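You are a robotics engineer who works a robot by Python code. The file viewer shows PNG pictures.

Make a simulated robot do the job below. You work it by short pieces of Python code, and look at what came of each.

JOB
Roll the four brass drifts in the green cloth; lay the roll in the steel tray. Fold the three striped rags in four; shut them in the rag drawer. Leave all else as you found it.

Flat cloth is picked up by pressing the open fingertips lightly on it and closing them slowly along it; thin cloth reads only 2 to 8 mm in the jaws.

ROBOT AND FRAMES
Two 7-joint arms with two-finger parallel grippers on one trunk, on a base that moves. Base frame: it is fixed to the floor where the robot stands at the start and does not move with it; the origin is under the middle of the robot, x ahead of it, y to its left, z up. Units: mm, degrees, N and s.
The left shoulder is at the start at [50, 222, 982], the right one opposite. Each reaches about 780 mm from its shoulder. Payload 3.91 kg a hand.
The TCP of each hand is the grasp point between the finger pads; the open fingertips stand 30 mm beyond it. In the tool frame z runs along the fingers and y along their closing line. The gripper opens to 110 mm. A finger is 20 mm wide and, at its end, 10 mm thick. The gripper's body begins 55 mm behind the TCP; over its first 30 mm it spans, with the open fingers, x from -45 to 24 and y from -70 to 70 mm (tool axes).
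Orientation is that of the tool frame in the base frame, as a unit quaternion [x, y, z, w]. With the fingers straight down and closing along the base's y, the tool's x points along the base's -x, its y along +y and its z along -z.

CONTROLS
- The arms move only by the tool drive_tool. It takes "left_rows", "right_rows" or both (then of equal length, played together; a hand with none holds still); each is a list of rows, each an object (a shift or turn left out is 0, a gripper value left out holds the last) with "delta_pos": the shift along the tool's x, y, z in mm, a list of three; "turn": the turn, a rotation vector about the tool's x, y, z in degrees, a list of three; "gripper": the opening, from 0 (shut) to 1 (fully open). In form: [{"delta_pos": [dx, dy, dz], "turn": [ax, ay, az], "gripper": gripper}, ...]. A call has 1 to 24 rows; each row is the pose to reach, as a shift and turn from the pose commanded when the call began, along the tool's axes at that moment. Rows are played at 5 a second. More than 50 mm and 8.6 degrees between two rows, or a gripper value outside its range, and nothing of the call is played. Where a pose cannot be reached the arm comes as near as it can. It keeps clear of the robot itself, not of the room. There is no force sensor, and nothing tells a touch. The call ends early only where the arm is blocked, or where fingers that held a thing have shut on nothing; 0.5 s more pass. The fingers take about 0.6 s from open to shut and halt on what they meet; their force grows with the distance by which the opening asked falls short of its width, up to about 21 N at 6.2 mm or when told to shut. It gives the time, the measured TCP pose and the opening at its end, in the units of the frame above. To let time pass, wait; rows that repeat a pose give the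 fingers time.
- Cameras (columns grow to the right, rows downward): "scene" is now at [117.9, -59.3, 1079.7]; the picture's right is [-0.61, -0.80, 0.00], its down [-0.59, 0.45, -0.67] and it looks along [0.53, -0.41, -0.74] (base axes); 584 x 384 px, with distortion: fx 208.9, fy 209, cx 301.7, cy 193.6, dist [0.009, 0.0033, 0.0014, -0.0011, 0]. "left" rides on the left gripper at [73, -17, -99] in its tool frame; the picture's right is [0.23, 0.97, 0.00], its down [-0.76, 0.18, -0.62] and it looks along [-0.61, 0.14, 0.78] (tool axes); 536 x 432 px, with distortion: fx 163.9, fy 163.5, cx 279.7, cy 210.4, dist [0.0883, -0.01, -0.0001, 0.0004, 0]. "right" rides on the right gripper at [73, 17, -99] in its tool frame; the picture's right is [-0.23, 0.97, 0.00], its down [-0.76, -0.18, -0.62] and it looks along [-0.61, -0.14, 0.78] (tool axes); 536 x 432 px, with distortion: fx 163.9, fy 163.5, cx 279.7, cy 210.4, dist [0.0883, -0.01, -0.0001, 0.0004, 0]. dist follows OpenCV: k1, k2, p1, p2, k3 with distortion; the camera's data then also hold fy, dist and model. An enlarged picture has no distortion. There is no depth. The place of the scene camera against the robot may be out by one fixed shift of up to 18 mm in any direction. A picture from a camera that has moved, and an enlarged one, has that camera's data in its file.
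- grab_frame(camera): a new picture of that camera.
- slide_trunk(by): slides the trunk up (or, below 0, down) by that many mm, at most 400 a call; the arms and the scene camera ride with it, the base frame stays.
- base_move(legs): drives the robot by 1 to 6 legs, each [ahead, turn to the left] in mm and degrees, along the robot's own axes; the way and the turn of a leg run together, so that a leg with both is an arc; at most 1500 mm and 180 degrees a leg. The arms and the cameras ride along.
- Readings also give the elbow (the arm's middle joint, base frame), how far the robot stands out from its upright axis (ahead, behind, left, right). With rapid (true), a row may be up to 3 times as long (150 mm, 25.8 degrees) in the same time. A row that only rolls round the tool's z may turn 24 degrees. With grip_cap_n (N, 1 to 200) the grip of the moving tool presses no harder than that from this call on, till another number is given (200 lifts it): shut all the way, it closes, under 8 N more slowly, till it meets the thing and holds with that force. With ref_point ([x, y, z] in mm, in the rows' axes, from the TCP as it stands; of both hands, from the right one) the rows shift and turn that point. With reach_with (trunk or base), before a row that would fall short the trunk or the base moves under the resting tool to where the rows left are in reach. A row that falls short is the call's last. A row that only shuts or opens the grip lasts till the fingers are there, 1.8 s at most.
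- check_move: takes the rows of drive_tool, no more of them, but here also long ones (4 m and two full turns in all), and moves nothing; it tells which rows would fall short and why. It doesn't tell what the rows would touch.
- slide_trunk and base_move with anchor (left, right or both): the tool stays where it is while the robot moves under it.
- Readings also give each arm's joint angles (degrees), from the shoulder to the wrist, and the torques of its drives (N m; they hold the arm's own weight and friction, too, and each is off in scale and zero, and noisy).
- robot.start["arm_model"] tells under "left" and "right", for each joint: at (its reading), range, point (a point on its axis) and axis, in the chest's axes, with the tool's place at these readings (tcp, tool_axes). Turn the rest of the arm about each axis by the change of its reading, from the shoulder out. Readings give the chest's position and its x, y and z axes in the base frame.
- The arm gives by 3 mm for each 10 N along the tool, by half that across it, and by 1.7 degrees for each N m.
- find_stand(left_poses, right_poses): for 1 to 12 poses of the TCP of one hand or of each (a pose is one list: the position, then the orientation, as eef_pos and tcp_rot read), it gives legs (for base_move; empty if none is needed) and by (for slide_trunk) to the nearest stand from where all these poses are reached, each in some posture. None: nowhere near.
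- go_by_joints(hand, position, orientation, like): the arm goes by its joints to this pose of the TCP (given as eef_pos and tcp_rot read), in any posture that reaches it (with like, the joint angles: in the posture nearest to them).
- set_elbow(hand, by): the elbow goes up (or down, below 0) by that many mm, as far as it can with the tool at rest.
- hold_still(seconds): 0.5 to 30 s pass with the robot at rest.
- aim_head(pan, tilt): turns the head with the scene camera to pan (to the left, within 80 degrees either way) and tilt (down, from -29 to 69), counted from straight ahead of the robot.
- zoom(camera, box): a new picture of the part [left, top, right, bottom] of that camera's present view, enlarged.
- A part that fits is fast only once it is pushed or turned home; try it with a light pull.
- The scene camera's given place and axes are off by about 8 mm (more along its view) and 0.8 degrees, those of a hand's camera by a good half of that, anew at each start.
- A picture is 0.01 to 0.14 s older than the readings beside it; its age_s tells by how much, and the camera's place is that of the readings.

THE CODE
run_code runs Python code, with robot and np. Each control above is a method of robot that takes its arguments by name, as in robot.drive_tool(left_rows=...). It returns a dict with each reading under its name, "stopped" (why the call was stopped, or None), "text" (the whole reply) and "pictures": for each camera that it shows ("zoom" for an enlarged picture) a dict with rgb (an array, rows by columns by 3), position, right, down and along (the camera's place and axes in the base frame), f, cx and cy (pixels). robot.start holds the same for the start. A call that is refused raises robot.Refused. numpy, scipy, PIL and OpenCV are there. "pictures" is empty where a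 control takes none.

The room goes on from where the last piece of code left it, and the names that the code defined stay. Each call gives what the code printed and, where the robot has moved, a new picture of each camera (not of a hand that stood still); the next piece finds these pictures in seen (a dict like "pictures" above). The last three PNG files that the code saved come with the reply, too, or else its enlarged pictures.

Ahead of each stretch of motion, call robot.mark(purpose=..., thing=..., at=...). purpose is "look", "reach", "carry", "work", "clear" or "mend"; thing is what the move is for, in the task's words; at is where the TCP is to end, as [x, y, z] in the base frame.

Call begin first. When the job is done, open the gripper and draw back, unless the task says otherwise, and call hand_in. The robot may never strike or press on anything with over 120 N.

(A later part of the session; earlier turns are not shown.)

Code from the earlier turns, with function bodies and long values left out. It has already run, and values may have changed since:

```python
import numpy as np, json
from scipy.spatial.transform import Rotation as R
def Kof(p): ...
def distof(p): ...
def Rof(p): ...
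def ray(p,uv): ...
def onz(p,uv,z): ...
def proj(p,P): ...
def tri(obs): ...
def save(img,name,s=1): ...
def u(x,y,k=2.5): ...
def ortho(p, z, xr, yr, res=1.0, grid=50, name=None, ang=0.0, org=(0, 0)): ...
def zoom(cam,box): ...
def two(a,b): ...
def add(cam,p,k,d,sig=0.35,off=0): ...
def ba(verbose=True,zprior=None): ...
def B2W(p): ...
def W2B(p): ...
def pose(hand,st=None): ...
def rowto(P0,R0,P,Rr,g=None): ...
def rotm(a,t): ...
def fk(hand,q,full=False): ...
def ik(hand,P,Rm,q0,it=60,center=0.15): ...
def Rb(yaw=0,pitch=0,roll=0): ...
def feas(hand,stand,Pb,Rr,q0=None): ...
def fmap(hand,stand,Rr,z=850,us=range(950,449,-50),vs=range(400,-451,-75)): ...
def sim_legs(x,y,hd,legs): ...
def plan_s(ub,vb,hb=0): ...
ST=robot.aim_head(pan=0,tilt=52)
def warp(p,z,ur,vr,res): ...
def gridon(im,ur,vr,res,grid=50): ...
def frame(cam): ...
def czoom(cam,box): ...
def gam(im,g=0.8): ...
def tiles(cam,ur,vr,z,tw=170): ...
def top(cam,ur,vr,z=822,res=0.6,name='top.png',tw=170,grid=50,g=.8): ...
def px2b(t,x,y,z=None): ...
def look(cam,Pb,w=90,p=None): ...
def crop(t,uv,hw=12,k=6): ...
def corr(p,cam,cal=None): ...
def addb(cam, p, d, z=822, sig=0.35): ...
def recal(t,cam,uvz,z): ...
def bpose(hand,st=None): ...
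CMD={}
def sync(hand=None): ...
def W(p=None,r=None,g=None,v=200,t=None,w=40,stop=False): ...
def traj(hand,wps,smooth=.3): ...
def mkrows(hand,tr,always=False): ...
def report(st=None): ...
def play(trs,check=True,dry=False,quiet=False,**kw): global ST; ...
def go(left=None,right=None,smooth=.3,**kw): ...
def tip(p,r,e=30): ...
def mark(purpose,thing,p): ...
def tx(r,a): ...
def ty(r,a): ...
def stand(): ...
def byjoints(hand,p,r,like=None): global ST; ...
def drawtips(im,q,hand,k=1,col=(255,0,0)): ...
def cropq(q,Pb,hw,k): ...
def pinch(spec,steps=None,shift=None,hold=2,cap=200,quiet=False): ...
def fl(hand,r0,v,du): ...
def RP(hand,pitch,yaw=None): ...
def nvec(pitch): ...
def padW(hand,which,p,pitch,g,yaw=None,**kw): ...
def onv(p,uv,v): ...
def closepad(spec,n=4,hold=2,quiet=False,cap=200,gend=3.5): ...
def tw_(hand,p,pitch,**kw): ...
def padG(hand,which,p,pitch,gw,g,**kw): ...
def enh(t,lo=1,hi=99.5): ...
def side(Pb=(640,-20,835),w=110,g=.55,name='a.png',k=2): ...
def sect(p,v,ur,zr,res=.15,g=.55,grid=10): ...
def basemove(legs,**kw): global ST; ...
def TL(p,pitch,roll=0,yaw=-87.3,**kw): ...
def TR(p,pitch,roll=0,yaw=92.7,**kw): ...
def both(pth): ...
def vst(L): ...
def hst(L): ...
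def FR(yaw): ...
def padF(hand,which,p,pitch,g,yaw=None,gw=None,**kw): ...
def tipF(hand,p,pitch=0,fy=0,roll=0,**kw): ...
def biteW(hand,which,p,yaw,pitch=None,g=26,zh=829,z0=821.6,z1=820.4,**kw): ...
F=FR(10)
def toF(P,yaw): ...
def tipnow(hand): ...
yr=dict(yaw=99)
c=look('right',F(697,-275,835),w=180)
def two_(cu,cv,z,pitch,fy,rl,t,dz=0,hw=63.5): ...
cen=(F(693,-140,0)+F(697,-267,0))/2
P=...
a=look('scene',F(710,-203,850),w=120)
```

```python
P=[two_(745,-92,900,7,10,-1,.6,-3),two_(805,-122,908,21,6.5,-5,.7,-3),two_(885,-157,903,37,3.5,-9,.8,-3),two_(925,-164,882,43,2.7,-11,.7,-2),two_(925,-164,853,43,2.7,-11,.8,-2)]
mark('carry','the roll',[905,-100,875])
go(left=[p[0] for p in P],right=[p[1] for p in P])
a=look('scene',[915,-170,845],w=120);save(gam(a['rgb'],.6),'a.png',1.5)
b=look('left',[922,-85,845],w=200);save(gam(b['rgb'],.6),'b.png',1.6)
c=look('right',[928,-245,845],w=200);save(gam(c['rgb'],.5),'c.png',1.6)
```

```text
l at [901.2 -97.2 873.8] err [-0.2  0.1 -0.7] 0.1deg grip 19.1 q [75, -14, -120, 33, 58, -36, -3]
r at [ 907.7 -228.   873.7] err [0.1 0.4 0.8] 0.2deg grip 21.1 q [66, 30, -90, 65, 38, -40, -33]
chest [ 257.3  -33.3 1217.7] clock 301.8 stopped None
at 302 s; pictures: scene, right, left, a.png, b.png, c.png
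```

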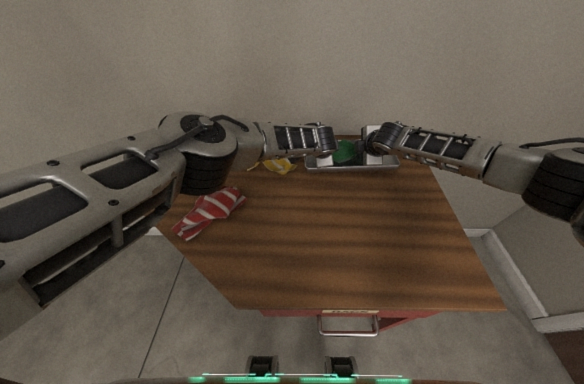

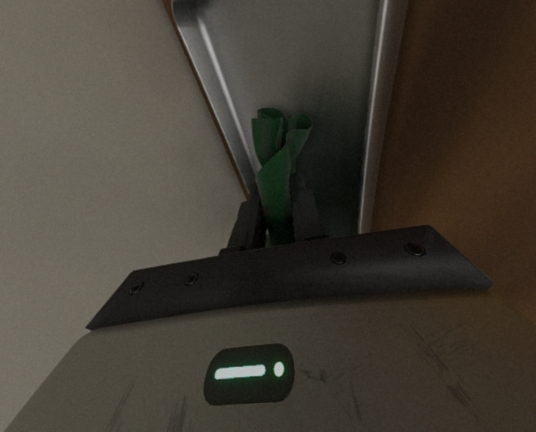

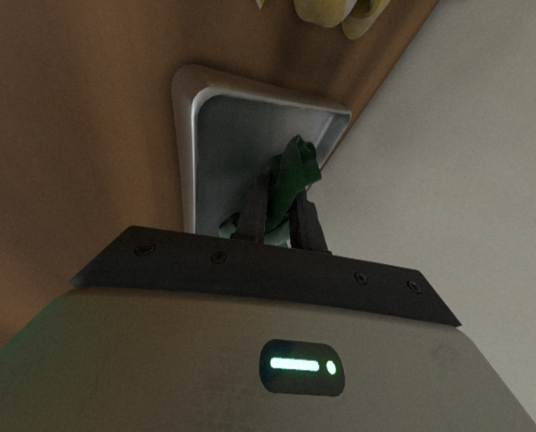

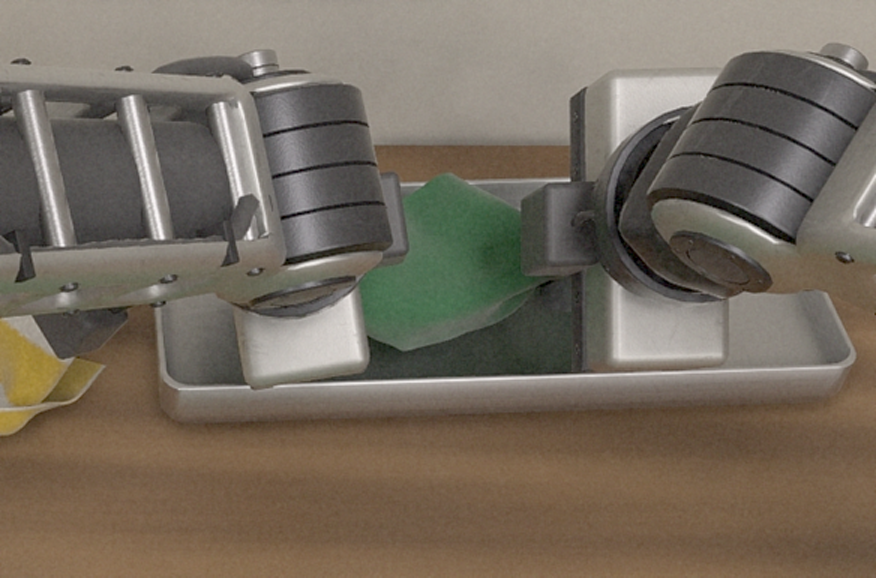

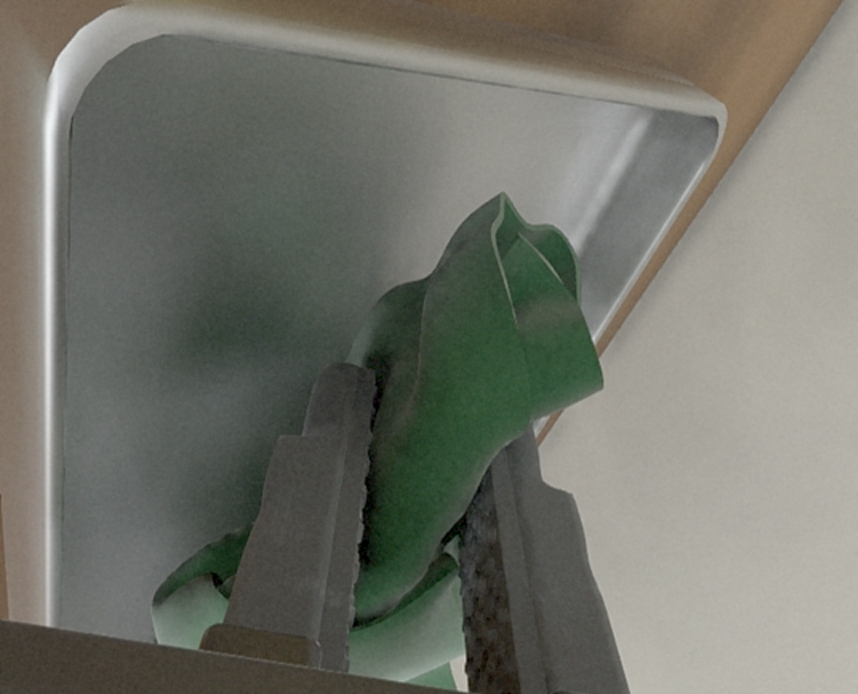

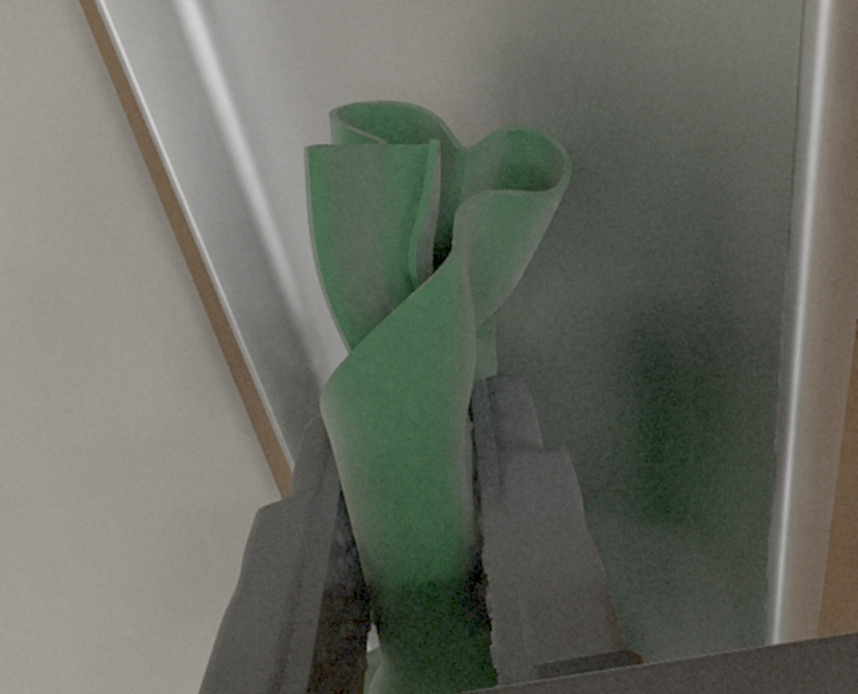

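```python
P=[two_(931,-164,842.5,43,2.7,-11,.7,-1.5)]
go(left=[p[0] for p in P],right=[p[1] for p in P],quiet=True)
mark('clear','the roll',[770,-70,960])
def rel(hand,g0,g1,n):
    P0,Rr,_=CMD[hand];y=Rr.apply([0,1,0]);y=y*np.sign(y[2])
    return [(P0+y*(g1-g0)/2*k/n,Rr,g0+(g1-g0)*k/n) for k in range(0,n+1)]
play({'left':rel('left',19,50,6),'right':rel('right',21,52,6)})
a=look('scene',[915,-170,845],w=120);save(gam(a['rgb'],.6),'a.png',1.5)
b=look('left',[922,-85,845],w=200);save(gam(b['rgb'],.6),'b.png',1.6)
c=look('right',[928,-245,845],w=200);save(gam(c['rgb'],.5),'c.png',1.6)
```

```text
l at [918.2 -95.  874.1] err [-0.4 -0.2 -0.3] 0.2deg grip 49.9 q [70, -20, -115, 16, 65, -32, -20]
r at [ 924.5 -227.5  873.8] err [-0.4  0.3  0.3] 0.1deg grip 52.3 q [67, 26, -90, 58, 42, -38, -37]
chest [ 256.8  -33.3 1217.7] clock 305.7 stopped None
at 306 s; pictures: scene, right, left, a.png, b.png, c.png
```

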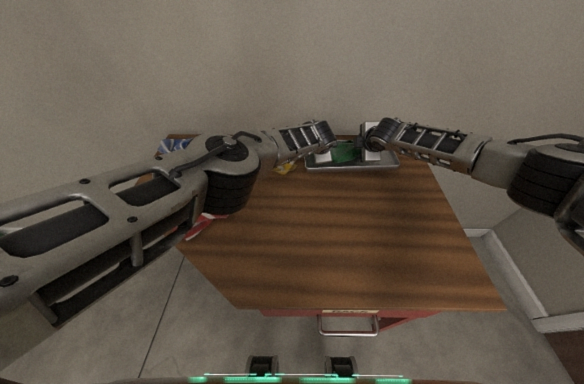

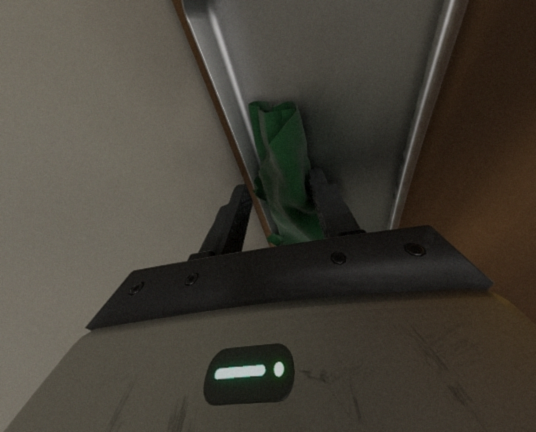

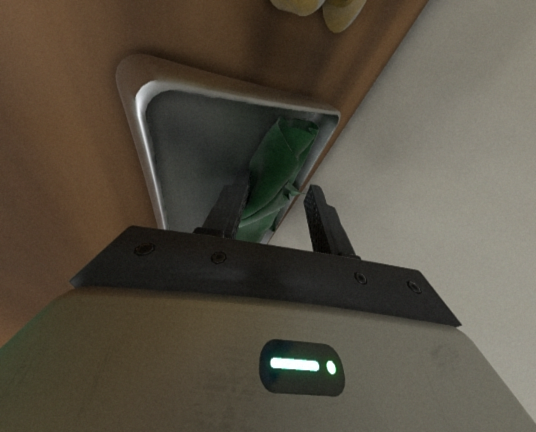

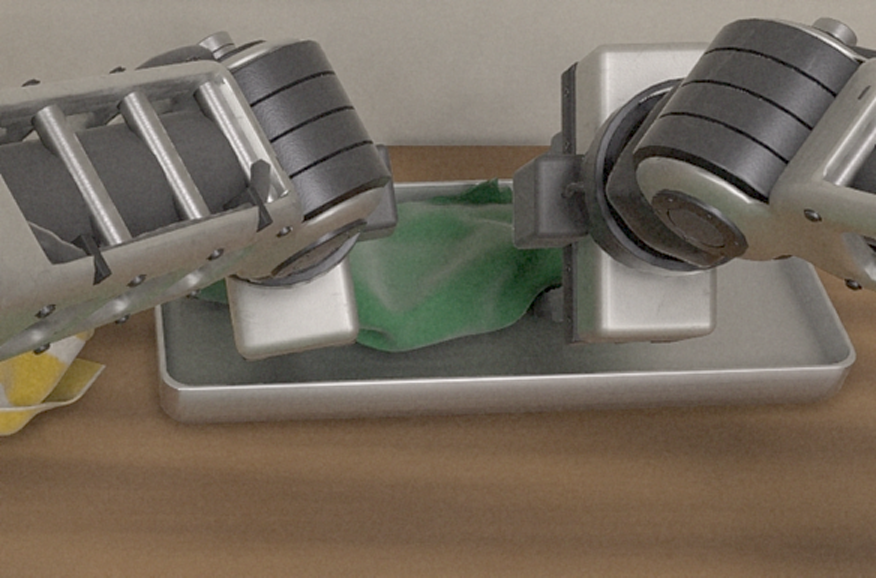

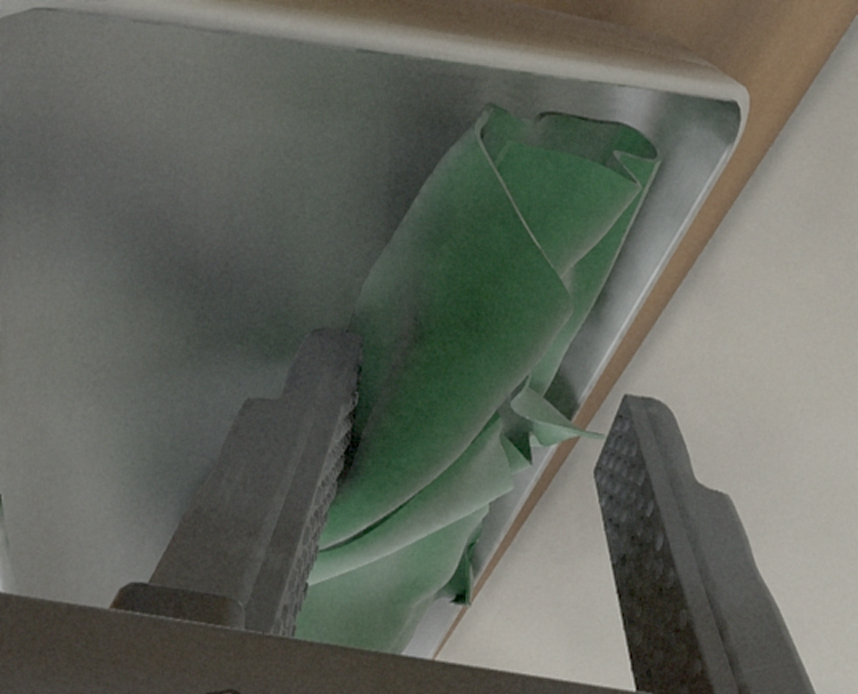

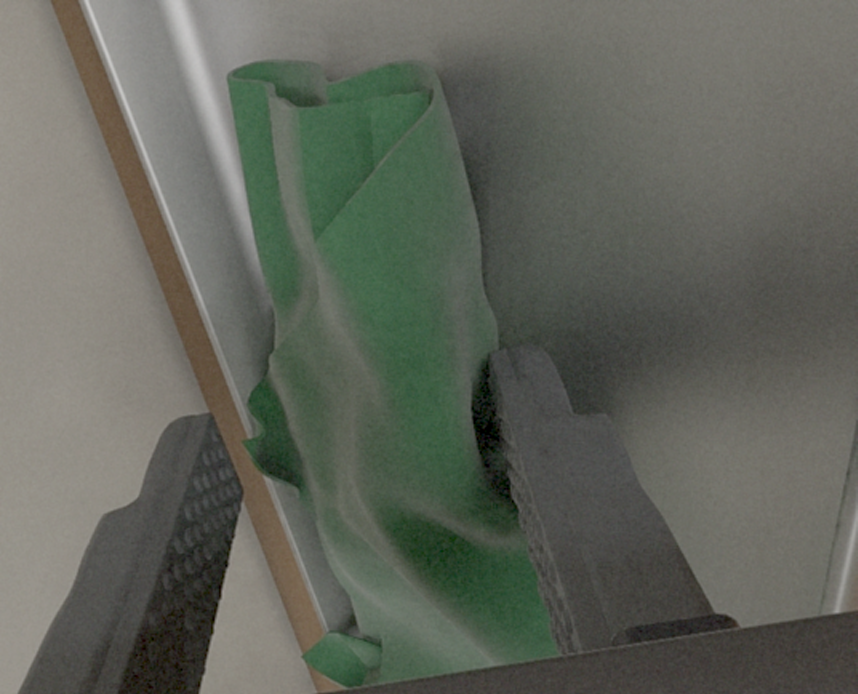

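```python
mark('clear','the roll',[780,20,960])
def back(hand,d,up=0): P0,Rr,_=CMD[hand];return P0-Rr.apply([0,0,d])+[0,0,up]
go(left=[W(back('left',14,2),v=50),W(back('left',50,12),v=120),tipF('left',[800,40,935],15,0,v=180,g=60)],
   right=[W(back('right',14,2),v=50),W(back('right',50,12),v=120),tipF('right',[830,-345,925],20,2.7,v=180,g=60)])
a=look('scene',[935,-170,835],w=90);save(gam(a['rgb'],.7),'a.png',1.8)
t=top('scene',(830,1040),(-370,-10),z=835,res=.36,name='b.png',g=.7,grid=25)
c=look('right',[950,-230,835],w=200);save(gam(c['rgb'],.5),'c.png',1.6)
```

```text
l at [792.1  39.7 964.2] err [-0.1 -0.3  0.2] 0.2deg grip 60.1 q [98, 18, -115, 82, 86, -62, -23]
r at [ 819.3 -345.3  953.1] err [-0.5  0.1 -0.1] 0.3deg grip 59.3 q [78, 52, -88, 83, 73, -64, -58]
chest [ 256.8  -33.3 1219.1] clock 308.3 stopped None
at 308 s; pictures: scene, right, left, a.png, b.png, c.png
```

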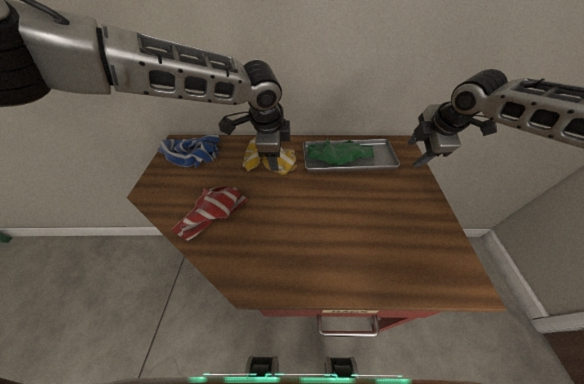

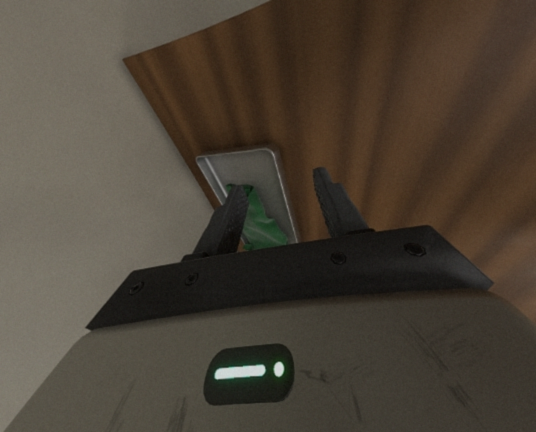

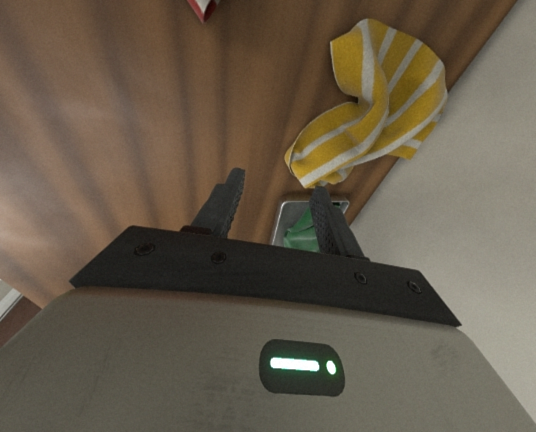

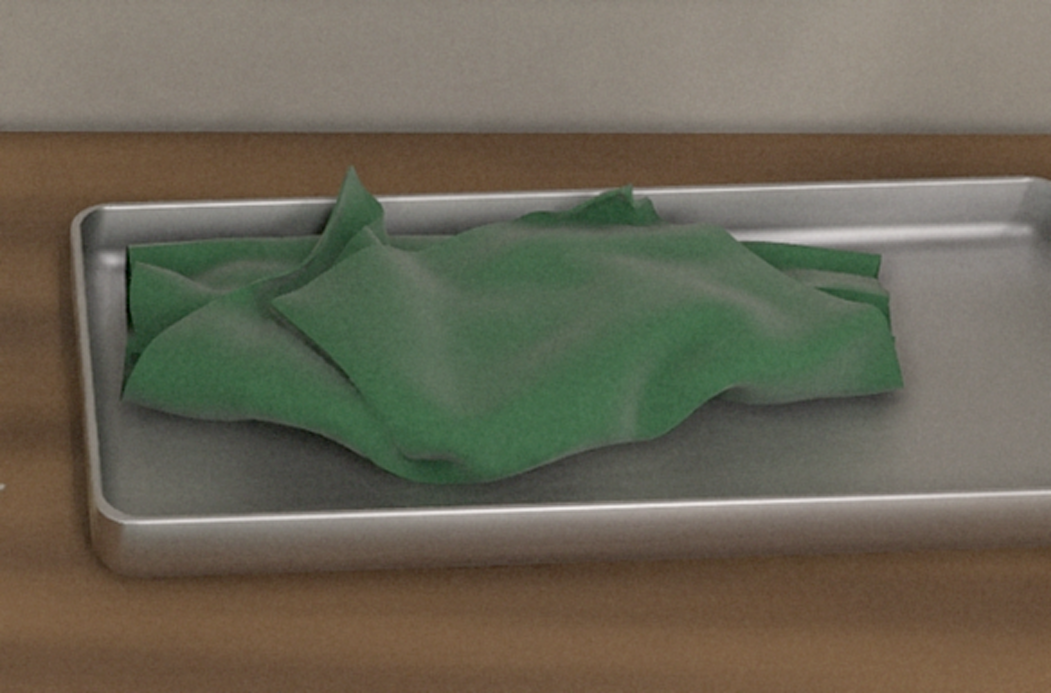

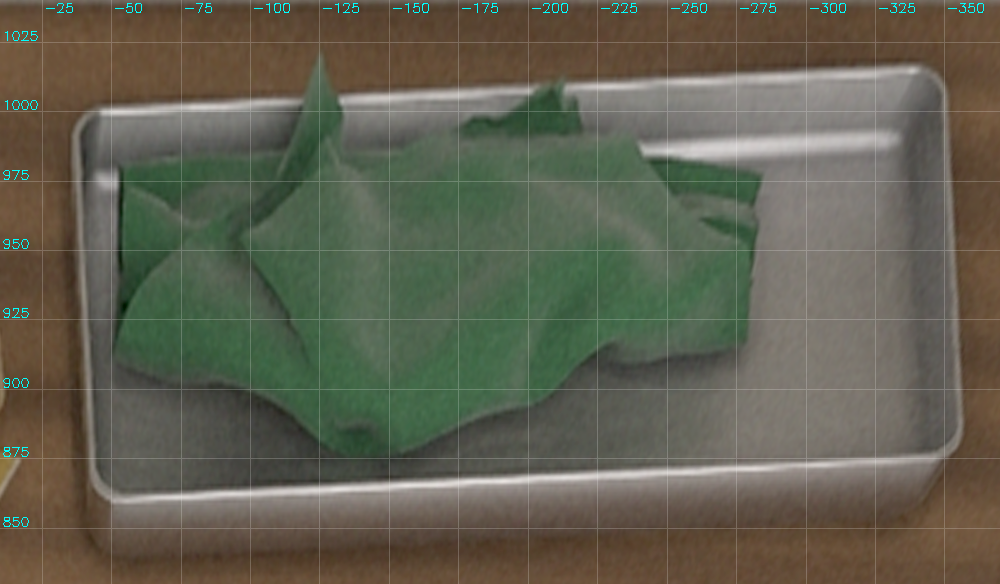

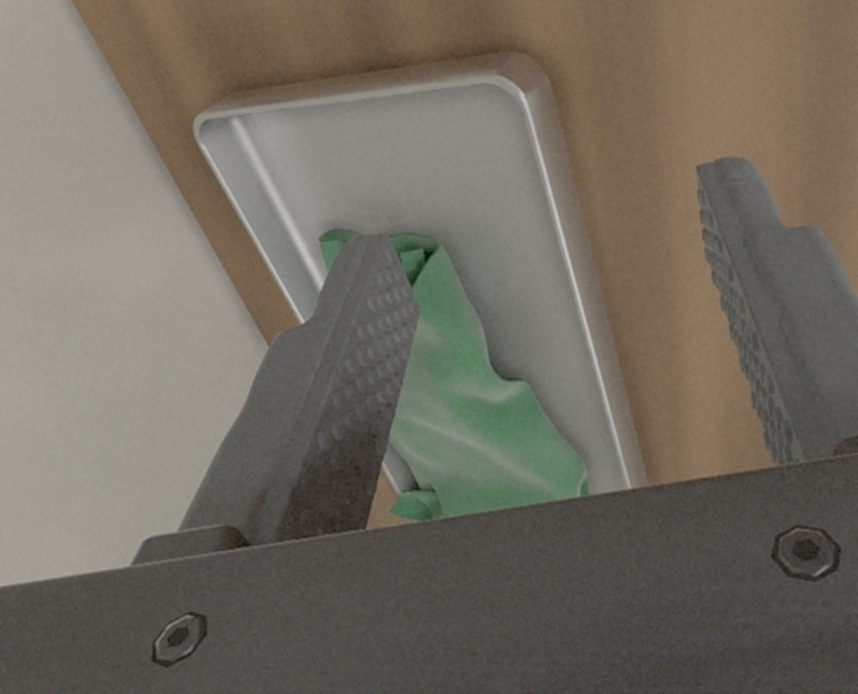

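```python
s1=look('scene',[985,-165,845],w=50);save(gam(s1['rgb'],.7),'a.png',1.8)
r1=look('right',[985,-150,845],w=70);save(gam(r1['rgb'],.5),'c.png',1.6)
l1=look('left',[950,-110,840],w=80);save(gam(l1['rgb'],.5),'b.png',1.6)
```

```text
at 308 s; pictures: a.png, c.png, b.png
```

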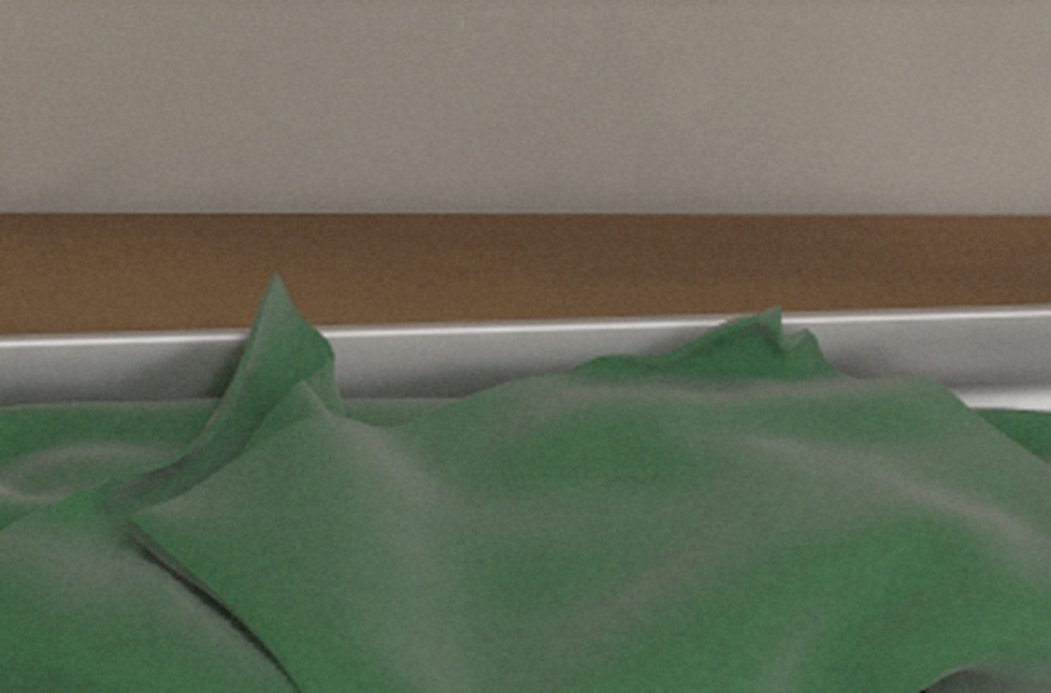

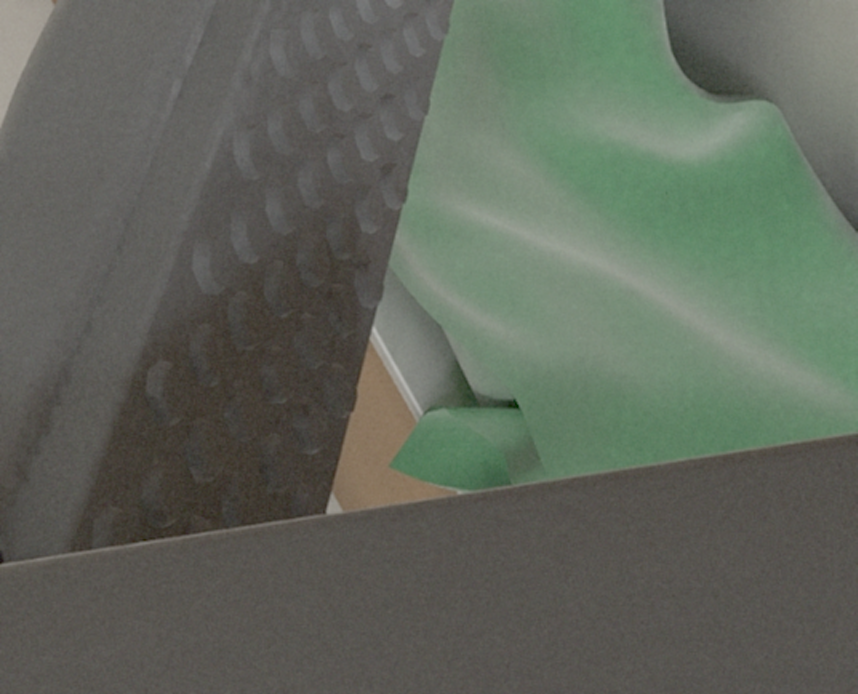

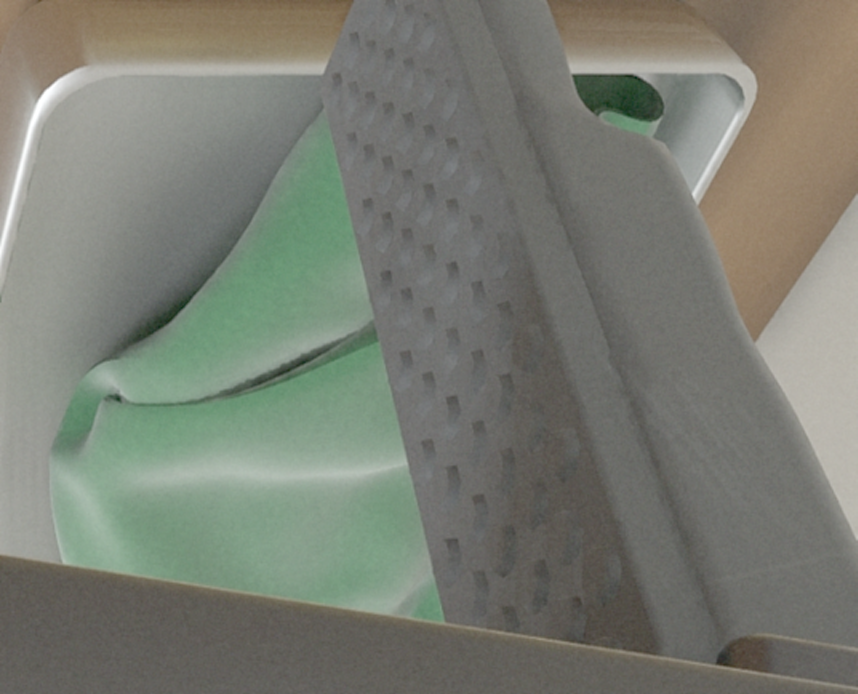

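```python
X,e=tri([(s1,(276/1.8,275/1.8)),(r1,(391/1.6,466/1.6))]);print('Lcorner',W2B(X),e)
X,e=tri([(s1,(332/1.8,350/1.8)),(r1,(428/1.6,410/1.6))]);print('Lside',W2B(X),e)
for nm,(x,y) in dict(rc=(780,308),rc2=(808,330),rl=(600,358),farwall=(420,400),rim=(500,322)).items():
    print(nm,[np.round(W2B(onz(s1,[[x/1.8,y/1.8]],z)[0])[:2],1).tolist() for z in (830,836,842,846,850)])
def rr(hand,pitch,fy,roll=0): return R.from_euler('z',fy,degrees=True)*Rb(-90 if hand=='left' else 90,pitch,roll)
qL=ST['left_joint angles'];qR=ST['right_joint angles']
for st in [(257,-33,1219,0),(257,-33,1120,0),(257,-33,1120,-8),(257,-33,1070,-8),(275,-36,1070,-8),(275,-36,1120,-8),(257,-33,1020,-8)]:
    o=[]
    for hand,p,pt,rl in [('left',[1000,-122,852],45,-15),('right',[992,-210,845],45,8),('left',[975,-60,828],42,-8),('right',[980,-268,828],42,0)]:
        r_=rr(hand,pt,2.7,rl);q,e,mg=feas(hand,st,tip(p,r_),r_,qL if hand=='left' else qR);o.append((round(e,1),round(q[3])))
    print(st,o)
```

```text
Lcorner [ 997.1 -122.1  853.1] [0.8, 0.8]
Lside [ 988.8 -131.8  844.9] [1.6, 1.6]
rc [[1017.9, -215.4], [1009.9, -213.1], [1001.9, -210.8], [996.6, -209.3], [991.3, -207.8]]
rc2 [[1011.7, -219.4], [1003.7, -217.1], [995.8, -214.8], [990.5, -213.3], [985.3, -211.7]]
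rl [[1003.6, -181.7], [995.8, -179.9], [988.0, -178.0], [982.8, -176.8], [977.5, -175.6]]
farwall [[991.8, -149.0], [984.2, -147.6], [976.5, -146.1], [971.4, -145.2], [966.2, -144.2]]
rim [[1013.7, -165.2], [1005.8, -163.5], [997.8, -161.9], [992.5, -160.8], [987.2, -159.7]]
(257, -33, 1219, 0) [(np.float64(328.9), 14), (np.float64(0.0), 31), (np.float64(1239.7), 3), (np.float64(0.0), 33)]
(257, -33, 1120, 0) [(np.float64(203.6), 3), (np.float64(0.0), 52), (np.float64(0.1), 18), (np.float64(0.0), 53)]
(257, -33, 1120, -8) [(np.float64(0.1), 18), (np.float64(0.0), 31), (np.float64(0.0), 46), (np.float64(0.0), 34)]
(257, -33, 1070, -8) [(np.float64(0.0), 29), (np.float64(0.0), 38), (np.float64(0.0), 52), (np.float64(0.0), 41)]
(275, -36, 1070, -8) [(np.float64(0.0), 43), (np.float64(0.0), 49), (np.float64(0.0), 60), (np.float64(0.0), 51)]
(275, -36, 1120, -8) [(np.float64(0.0), 37), (np.float64(0.0), 44), (np.float64(0.0), 56), (np.float64(0.0), 46)]
(257, -33, 1020, -8) [(np.float64(0.0), 33), (np.float64(0.0), 41), (np.float64(0.0), 54), (np.float64(0.0), 44)]
at 308 s; pictures: none, as the robot has not moved
```

```python
mark('mend','the roll',[975,-115,875])
basemove([[0,-8]])
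ST=robot.slide_trunk(by=-135,anchor='both');sync();report()
if ST['stopped']: print(ST['text'])
ps=frame('scene');save(ps['rgb'],'s.png',2)
```

```text
l at [797.1 -35.3 963.9] err [0. 0. 0.] 0.0deg grip 60.1 q [98, 18, -115, 83, 86, -62, -23]
r at [ 770.1 -420.1  953.9] err [0. 0. 0.] 0.0deg grip 59.3 q [78, 52, -88, 83, 73, -64, -58]
chest [ 256.9  -32.7 1219.1] clock 309.4 stopped None
robot [254.6 -34.5] -8.400000000000002
l at [796.7 -36.  965.2] err [0. 0. 0.] 0.0deg grip 60.1 q [111, 20, -108, 83, 98, -75, -29]
r at [ 770.  -420.9  955.1] err [0. 0. 0.] 0.0deg grip 59.3 q [92, 53, -83, 85, 81, -80, -61]
chest [ 256.8  -33.3 1084.1] clock 311.9 stopped None
at 312 s; pictures: scene, right, left, s.png
```

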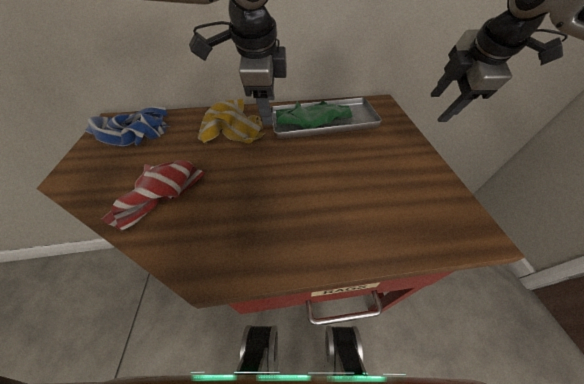

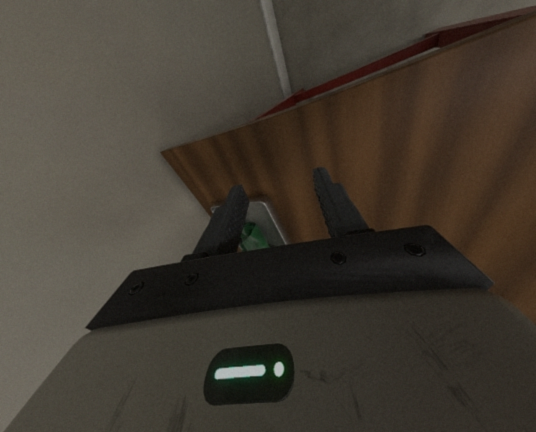

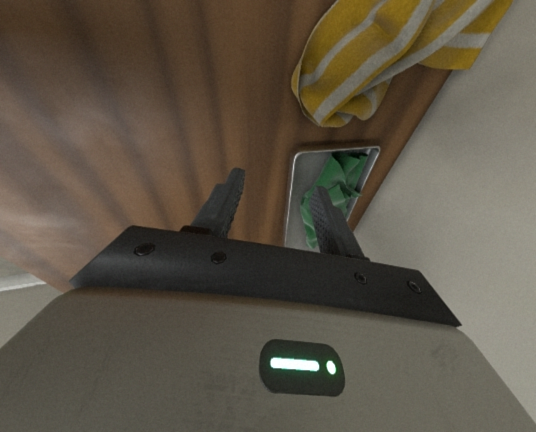

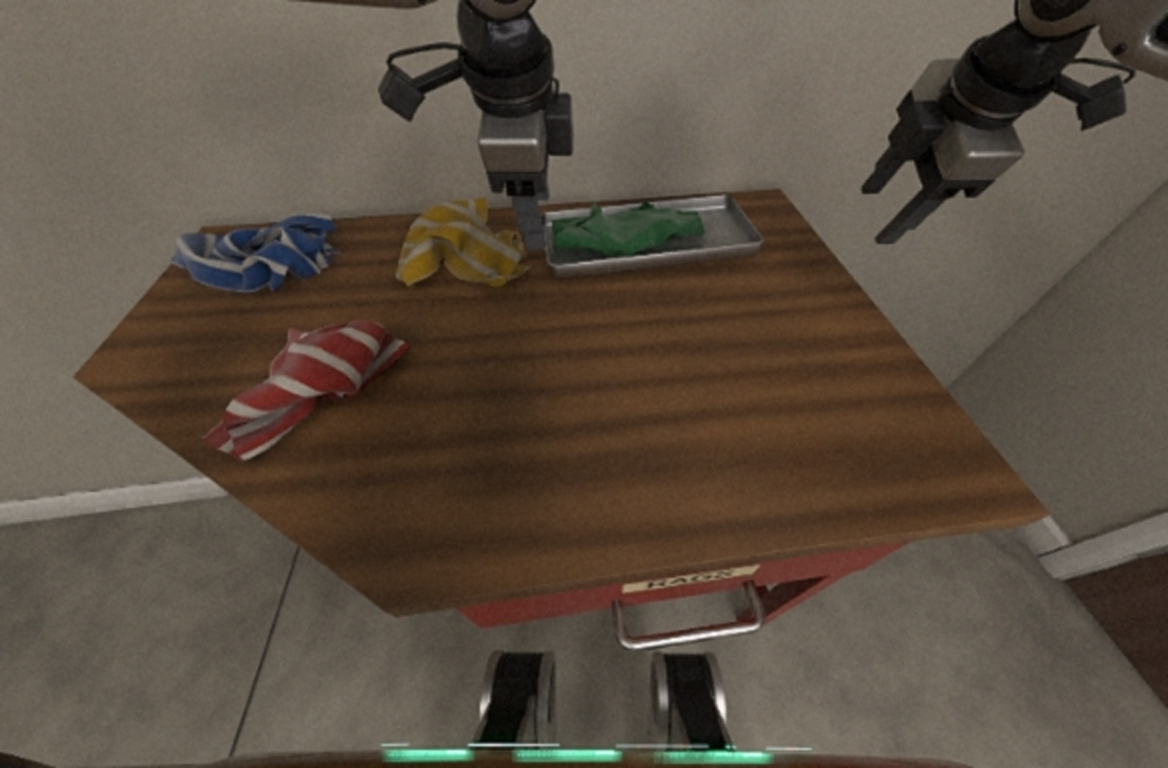

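```python
mark('mend','the roll',[955,-110,895])
L=[tipF('left',[900,-85,925],32,2.7,roll=-8,g=36,v=200),tipF('left',[974,-116,878],45,2.7,roll=-15,g=32,v=120)]
Rr_=[tipF('right',[880,-300,925],30,2.7,roll=5,g=36,v=200),tipF('right',[972,-218,876],42,2.7,roll=12,g=32,v=120)]
go(left=L,right=Rr_)
b=look('left',[985,-122,848],w=130);save(gam(b['rgb'],.5),'b.png',1.7)
c=look('right',[985,-210,845],w=130);save(gam(c['rgb'],.5),'c.png',1.7)
a=look('scene',[960,-165,845],w=90);save(gam(a['rgb'],.7),'a.png',1.5)
```

```text
l at [ 952.5 -111.5  897.4] err [-0.   0.  -1.1] 0.3deg grip 33.9 q [94, 1, -114, 49, 67, -45, -6]
r at [ 952.1 -223.2  896.8] err [-0.1  0.3 -1. ] 0.3deg grip 33.5 q [81, 14, -81, 46, 72, -46, -62]
chest [ 256.8  -33.2 1083.8] clock 314.5 stopped None
at 315 s; pictures: scene, right, left, b.png, c.png, a.png
```

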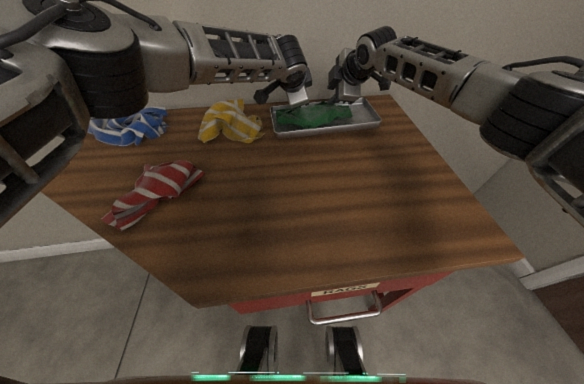

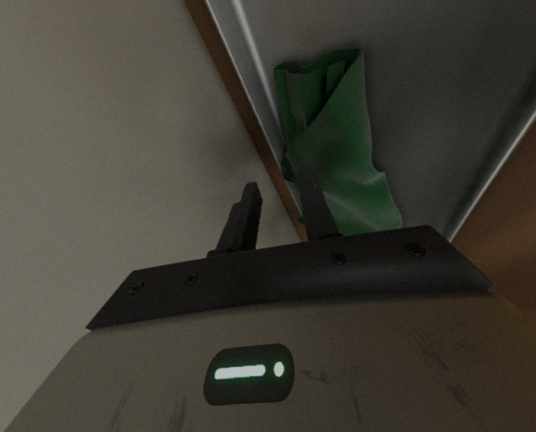

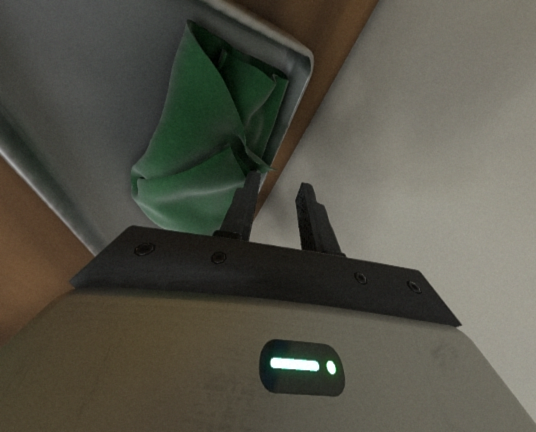

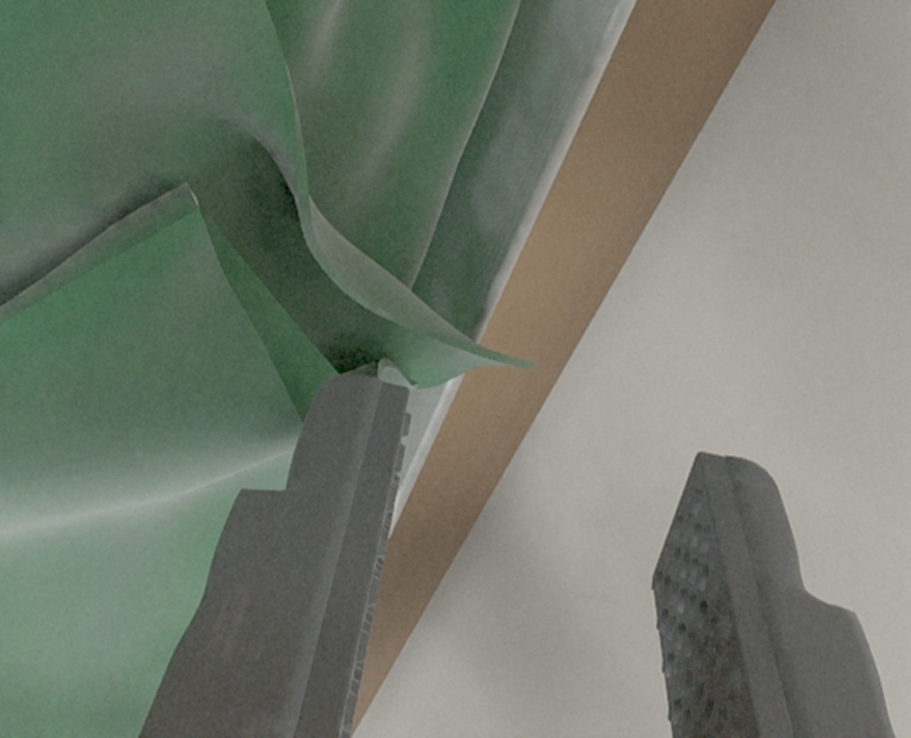

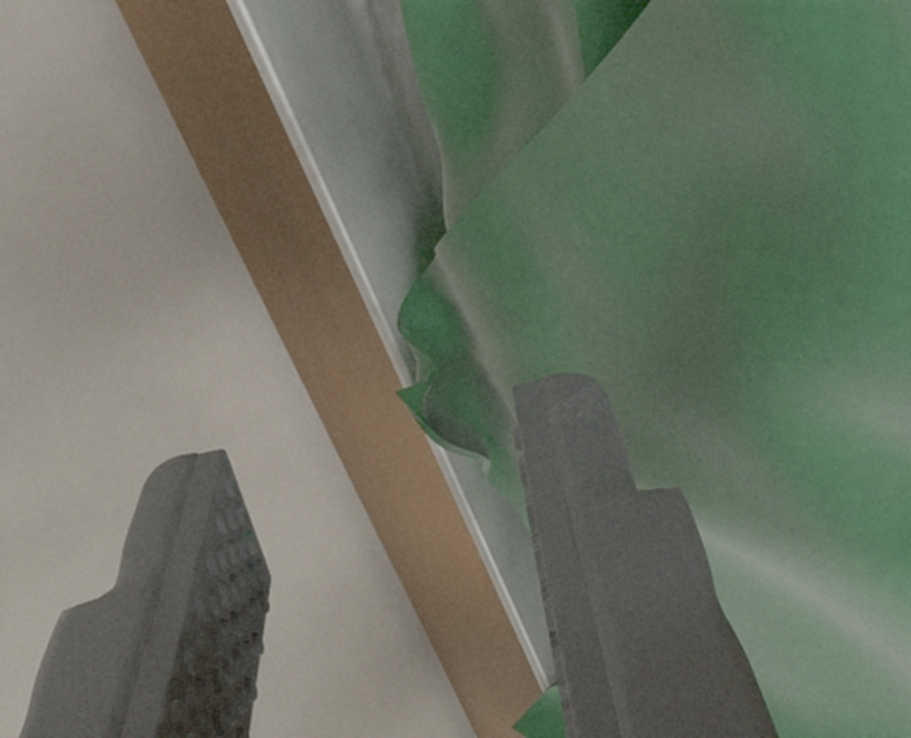

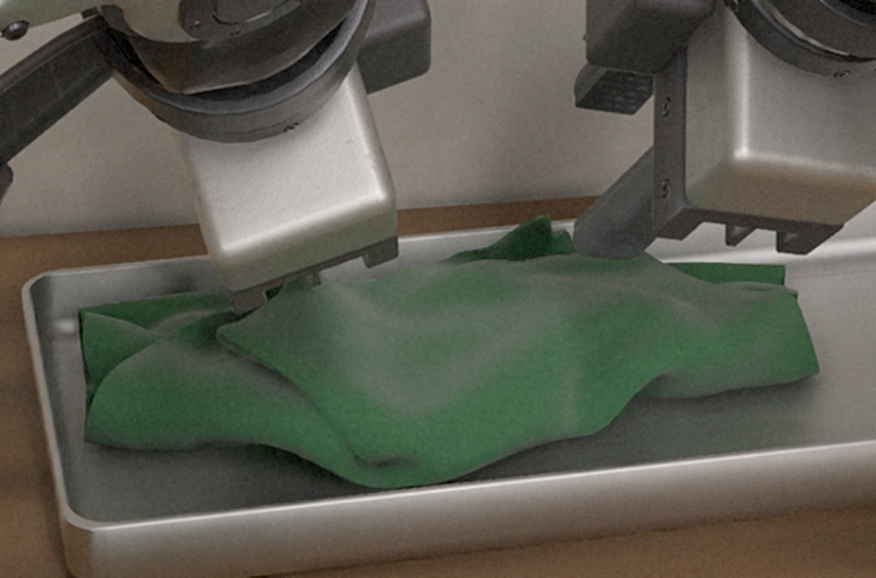

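```python
for nm,ob in dict(Lc=[(s1,(276/1.8,275/1.8)),(b,(532/1.7,366/1.7))],Ls=[(s1,(332/1.8,350/1.8)),(b,(418/1.7,386/1.7))],Lp=[(s1,(130/1.8,522/1.8)),(b,(187/1.7,185/1.7))],Lp2=[(s1,(305/1.8,382/1.8)),(b,(380/1.7,362/1.7))],
   Rc=[(s1,(780/1.8,308/1.8)),(c,(398/1.7,390/1.7))],Rc2=[(s1,(808/1.8,330/1.8)),(c,(400/1.7,322/1.7))],Rl=[(s1,(600/1.8,358/1.8)),(c,(490/1.7,462/1.7))],Rx=[(s1,(968/1.8,405/1.8)),(c,(447/1.7,232/1.7))]).items():
    X,e=tri(ob);print(nm,W2B(X).round(1),e)
for nm,(p_,x,y) in dict(rimL=(b,490,320),rimL2=(b,420,470),rimR=(c,385,335),rimR2=(c,500,570),fwL=(b,420,270),fwR=(c,443,190),eL=(b,305,225),eL2=(b,345,292)).items():
    print(nm,[np.round(W2B(onz(p_,[[x/1.7,y/1.7]],z)[0])[:2],1).tolist() for z in (830,838,845,852)])
```

```text
Lc [ 999.1 -122.5  850.8] [0.0, 0.0]
Ls [ 987.6 -131.9  843. ] [0.7, 0.7]
Lp [935.4 -94.  848.5] [0.8, 0.8]
Lp2 [ 978.4 -126.5  842.8] [1.1, 1.1]
Rc [ 992.3 -208.   850.2] [0.8, 0.8]
Rc2 [ 994.9 -214.4  843.4] [0.5, 0.5]
Rl [ 995.3 -179.7  836.5] [0.1, 0.1]
Rx [ 971.2 -236.6  848.6] [2.5, 2.5]
rimL [[1013.2, -132.4], [1002.2, -124.7], [992.5, -118.0], [982.8, -111.3]]
rimL2 [[1014.6, -168.2], [1003.5, -157.8], [993.7, -148.6], [983.9, -139.5]]
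rimR [[1016.9, -197.5], [1006.9, -205.5], [998.1, -212.4], [989.3, -219.4]]
rimR2 [[1011.5, -138.8], [1001.8, -151.0], [993.4, -161.7], [985.0, -172.4]]
fwL [[991.9, -121.0], [982.5, -114.2], [974.2, -108.2], [966.0, -102.2]]
fwR [[992.3, -227.0], [984.0, -232.9], [976.8, -238.0], [969.6, -243.1]]
eL [[967.6, -112.4], [960.1, -106.3], [953.5, -100.9], [946.9, -95.5]]
eL2 [[978.9, -124.0], [970.5, -116.9], [963.1, -110.8], [955.7, -104.6]]
at 315 s; pictures: none, as the robot has not moved
```

```python
def tipY(p,yaw,pitch,roll=0,fy=0,**kw):
    r=R.from_euler('z',fy,degrees=True)*Rb(yaw,pitch,roll);return W(tip(p,r),r,**kw)
mark('mend','the roll',[975,-207,870])
yr=dict(yaw=92.7)
Rr_=[padF('right',-1,[982,-207,858],40,22,v=60,**yr),padF('right',-1,[993,-207,845.2],40,22,v=30,stop=True,**yr),padF('right',-1,[993,-207,845.2],40,0,gw=3,t=.9,stop=True,**yr),W(t=.4,stop=True)]
L=[tipY([955,-80,895],-115,44,-12,2.7,g=26,v=100),tipY([962,-62,890],-180,42,-8,2.7,g=24,v=100)]
go(left=L,right=Rr_)
c=look('right',[990,-210,848],w=90);save(gam(c['rgb'],.45),'c.png',1.5)
b=look('left',[985,-115,845],w=200);save(gam(b['rgb'],.5),'b.png',1.7)
```

```text
CHECK right hand would fall short: row 6, 7, 8 (row 6: joint 4 at its end (1 is at the shoulder); short by 3.0 mm and 0.0 degrees; another posture of the arm reaches the last pose; with reach_with the robot looks for a place from which the rows are in reach)
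Traceback (most recent call last):
  File "code127", line 7, in <module>
    go(left=L,right=Rr_)
    ~~^^^^^^^^^^^^^^^^^^
  File "code18", line 80, in go
    return play(trs,**kw)
  File "code18", line 69, in play
    if 'fall short' in c['text']: print('CHECK',c['text']);raise RuntimeError('would fall short')
                                                           ^^^^^^^^^^^^^^^^^^^^^^^^^^^^^^^^^^^^^^
RuntimeError: would fall short
at 315 s; pictures: scene
```

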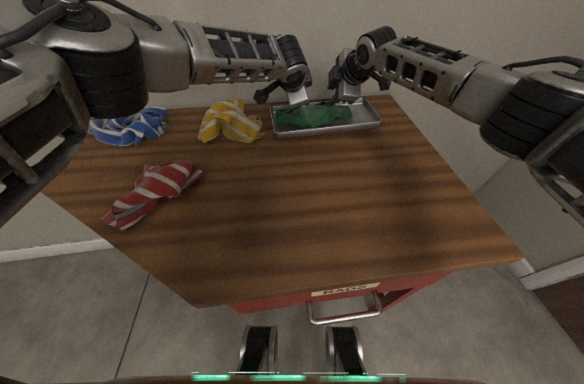

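```python
Rr_=[padF('right',-1,[982,-207,857],45,19,v=60,**yr),padF('right',-1,[993,-207,845.3],45,19,v=30,stop=True,**yr),padF('right',-1,[993,-207,845.3],45,0,gw=3,t=.9,stop=True,**yr),W(t=.4,stop=True)]
go(left=L,right=Rr_)
c=look('right',[990,-210,848],w=90);save(gam(c['rgb'],.45),'c.png',1.5)
b=look('left',[985,-115,845],w=200);save(gam(b['rgb'],.5),'b.png',1.7)
```

```text
l at [941.7 -59.  910.7] err [-0.1  0.8 -1.4] 0.3deg grip 25.0 q [102, 7, -123, 60, 76, -46, -99]
r at [ 972.8 -207.7  866.3] err [-0.1  0.3 -1.3] 0.0deg grip 1.6 q [80, 4, -86, 34, 62, -42, -61]
chest [ 256.7  -33.3 1084.5] clock 317.6 stopped None
at 319 s; pictures: scene, right, left, c.png, b.png
```

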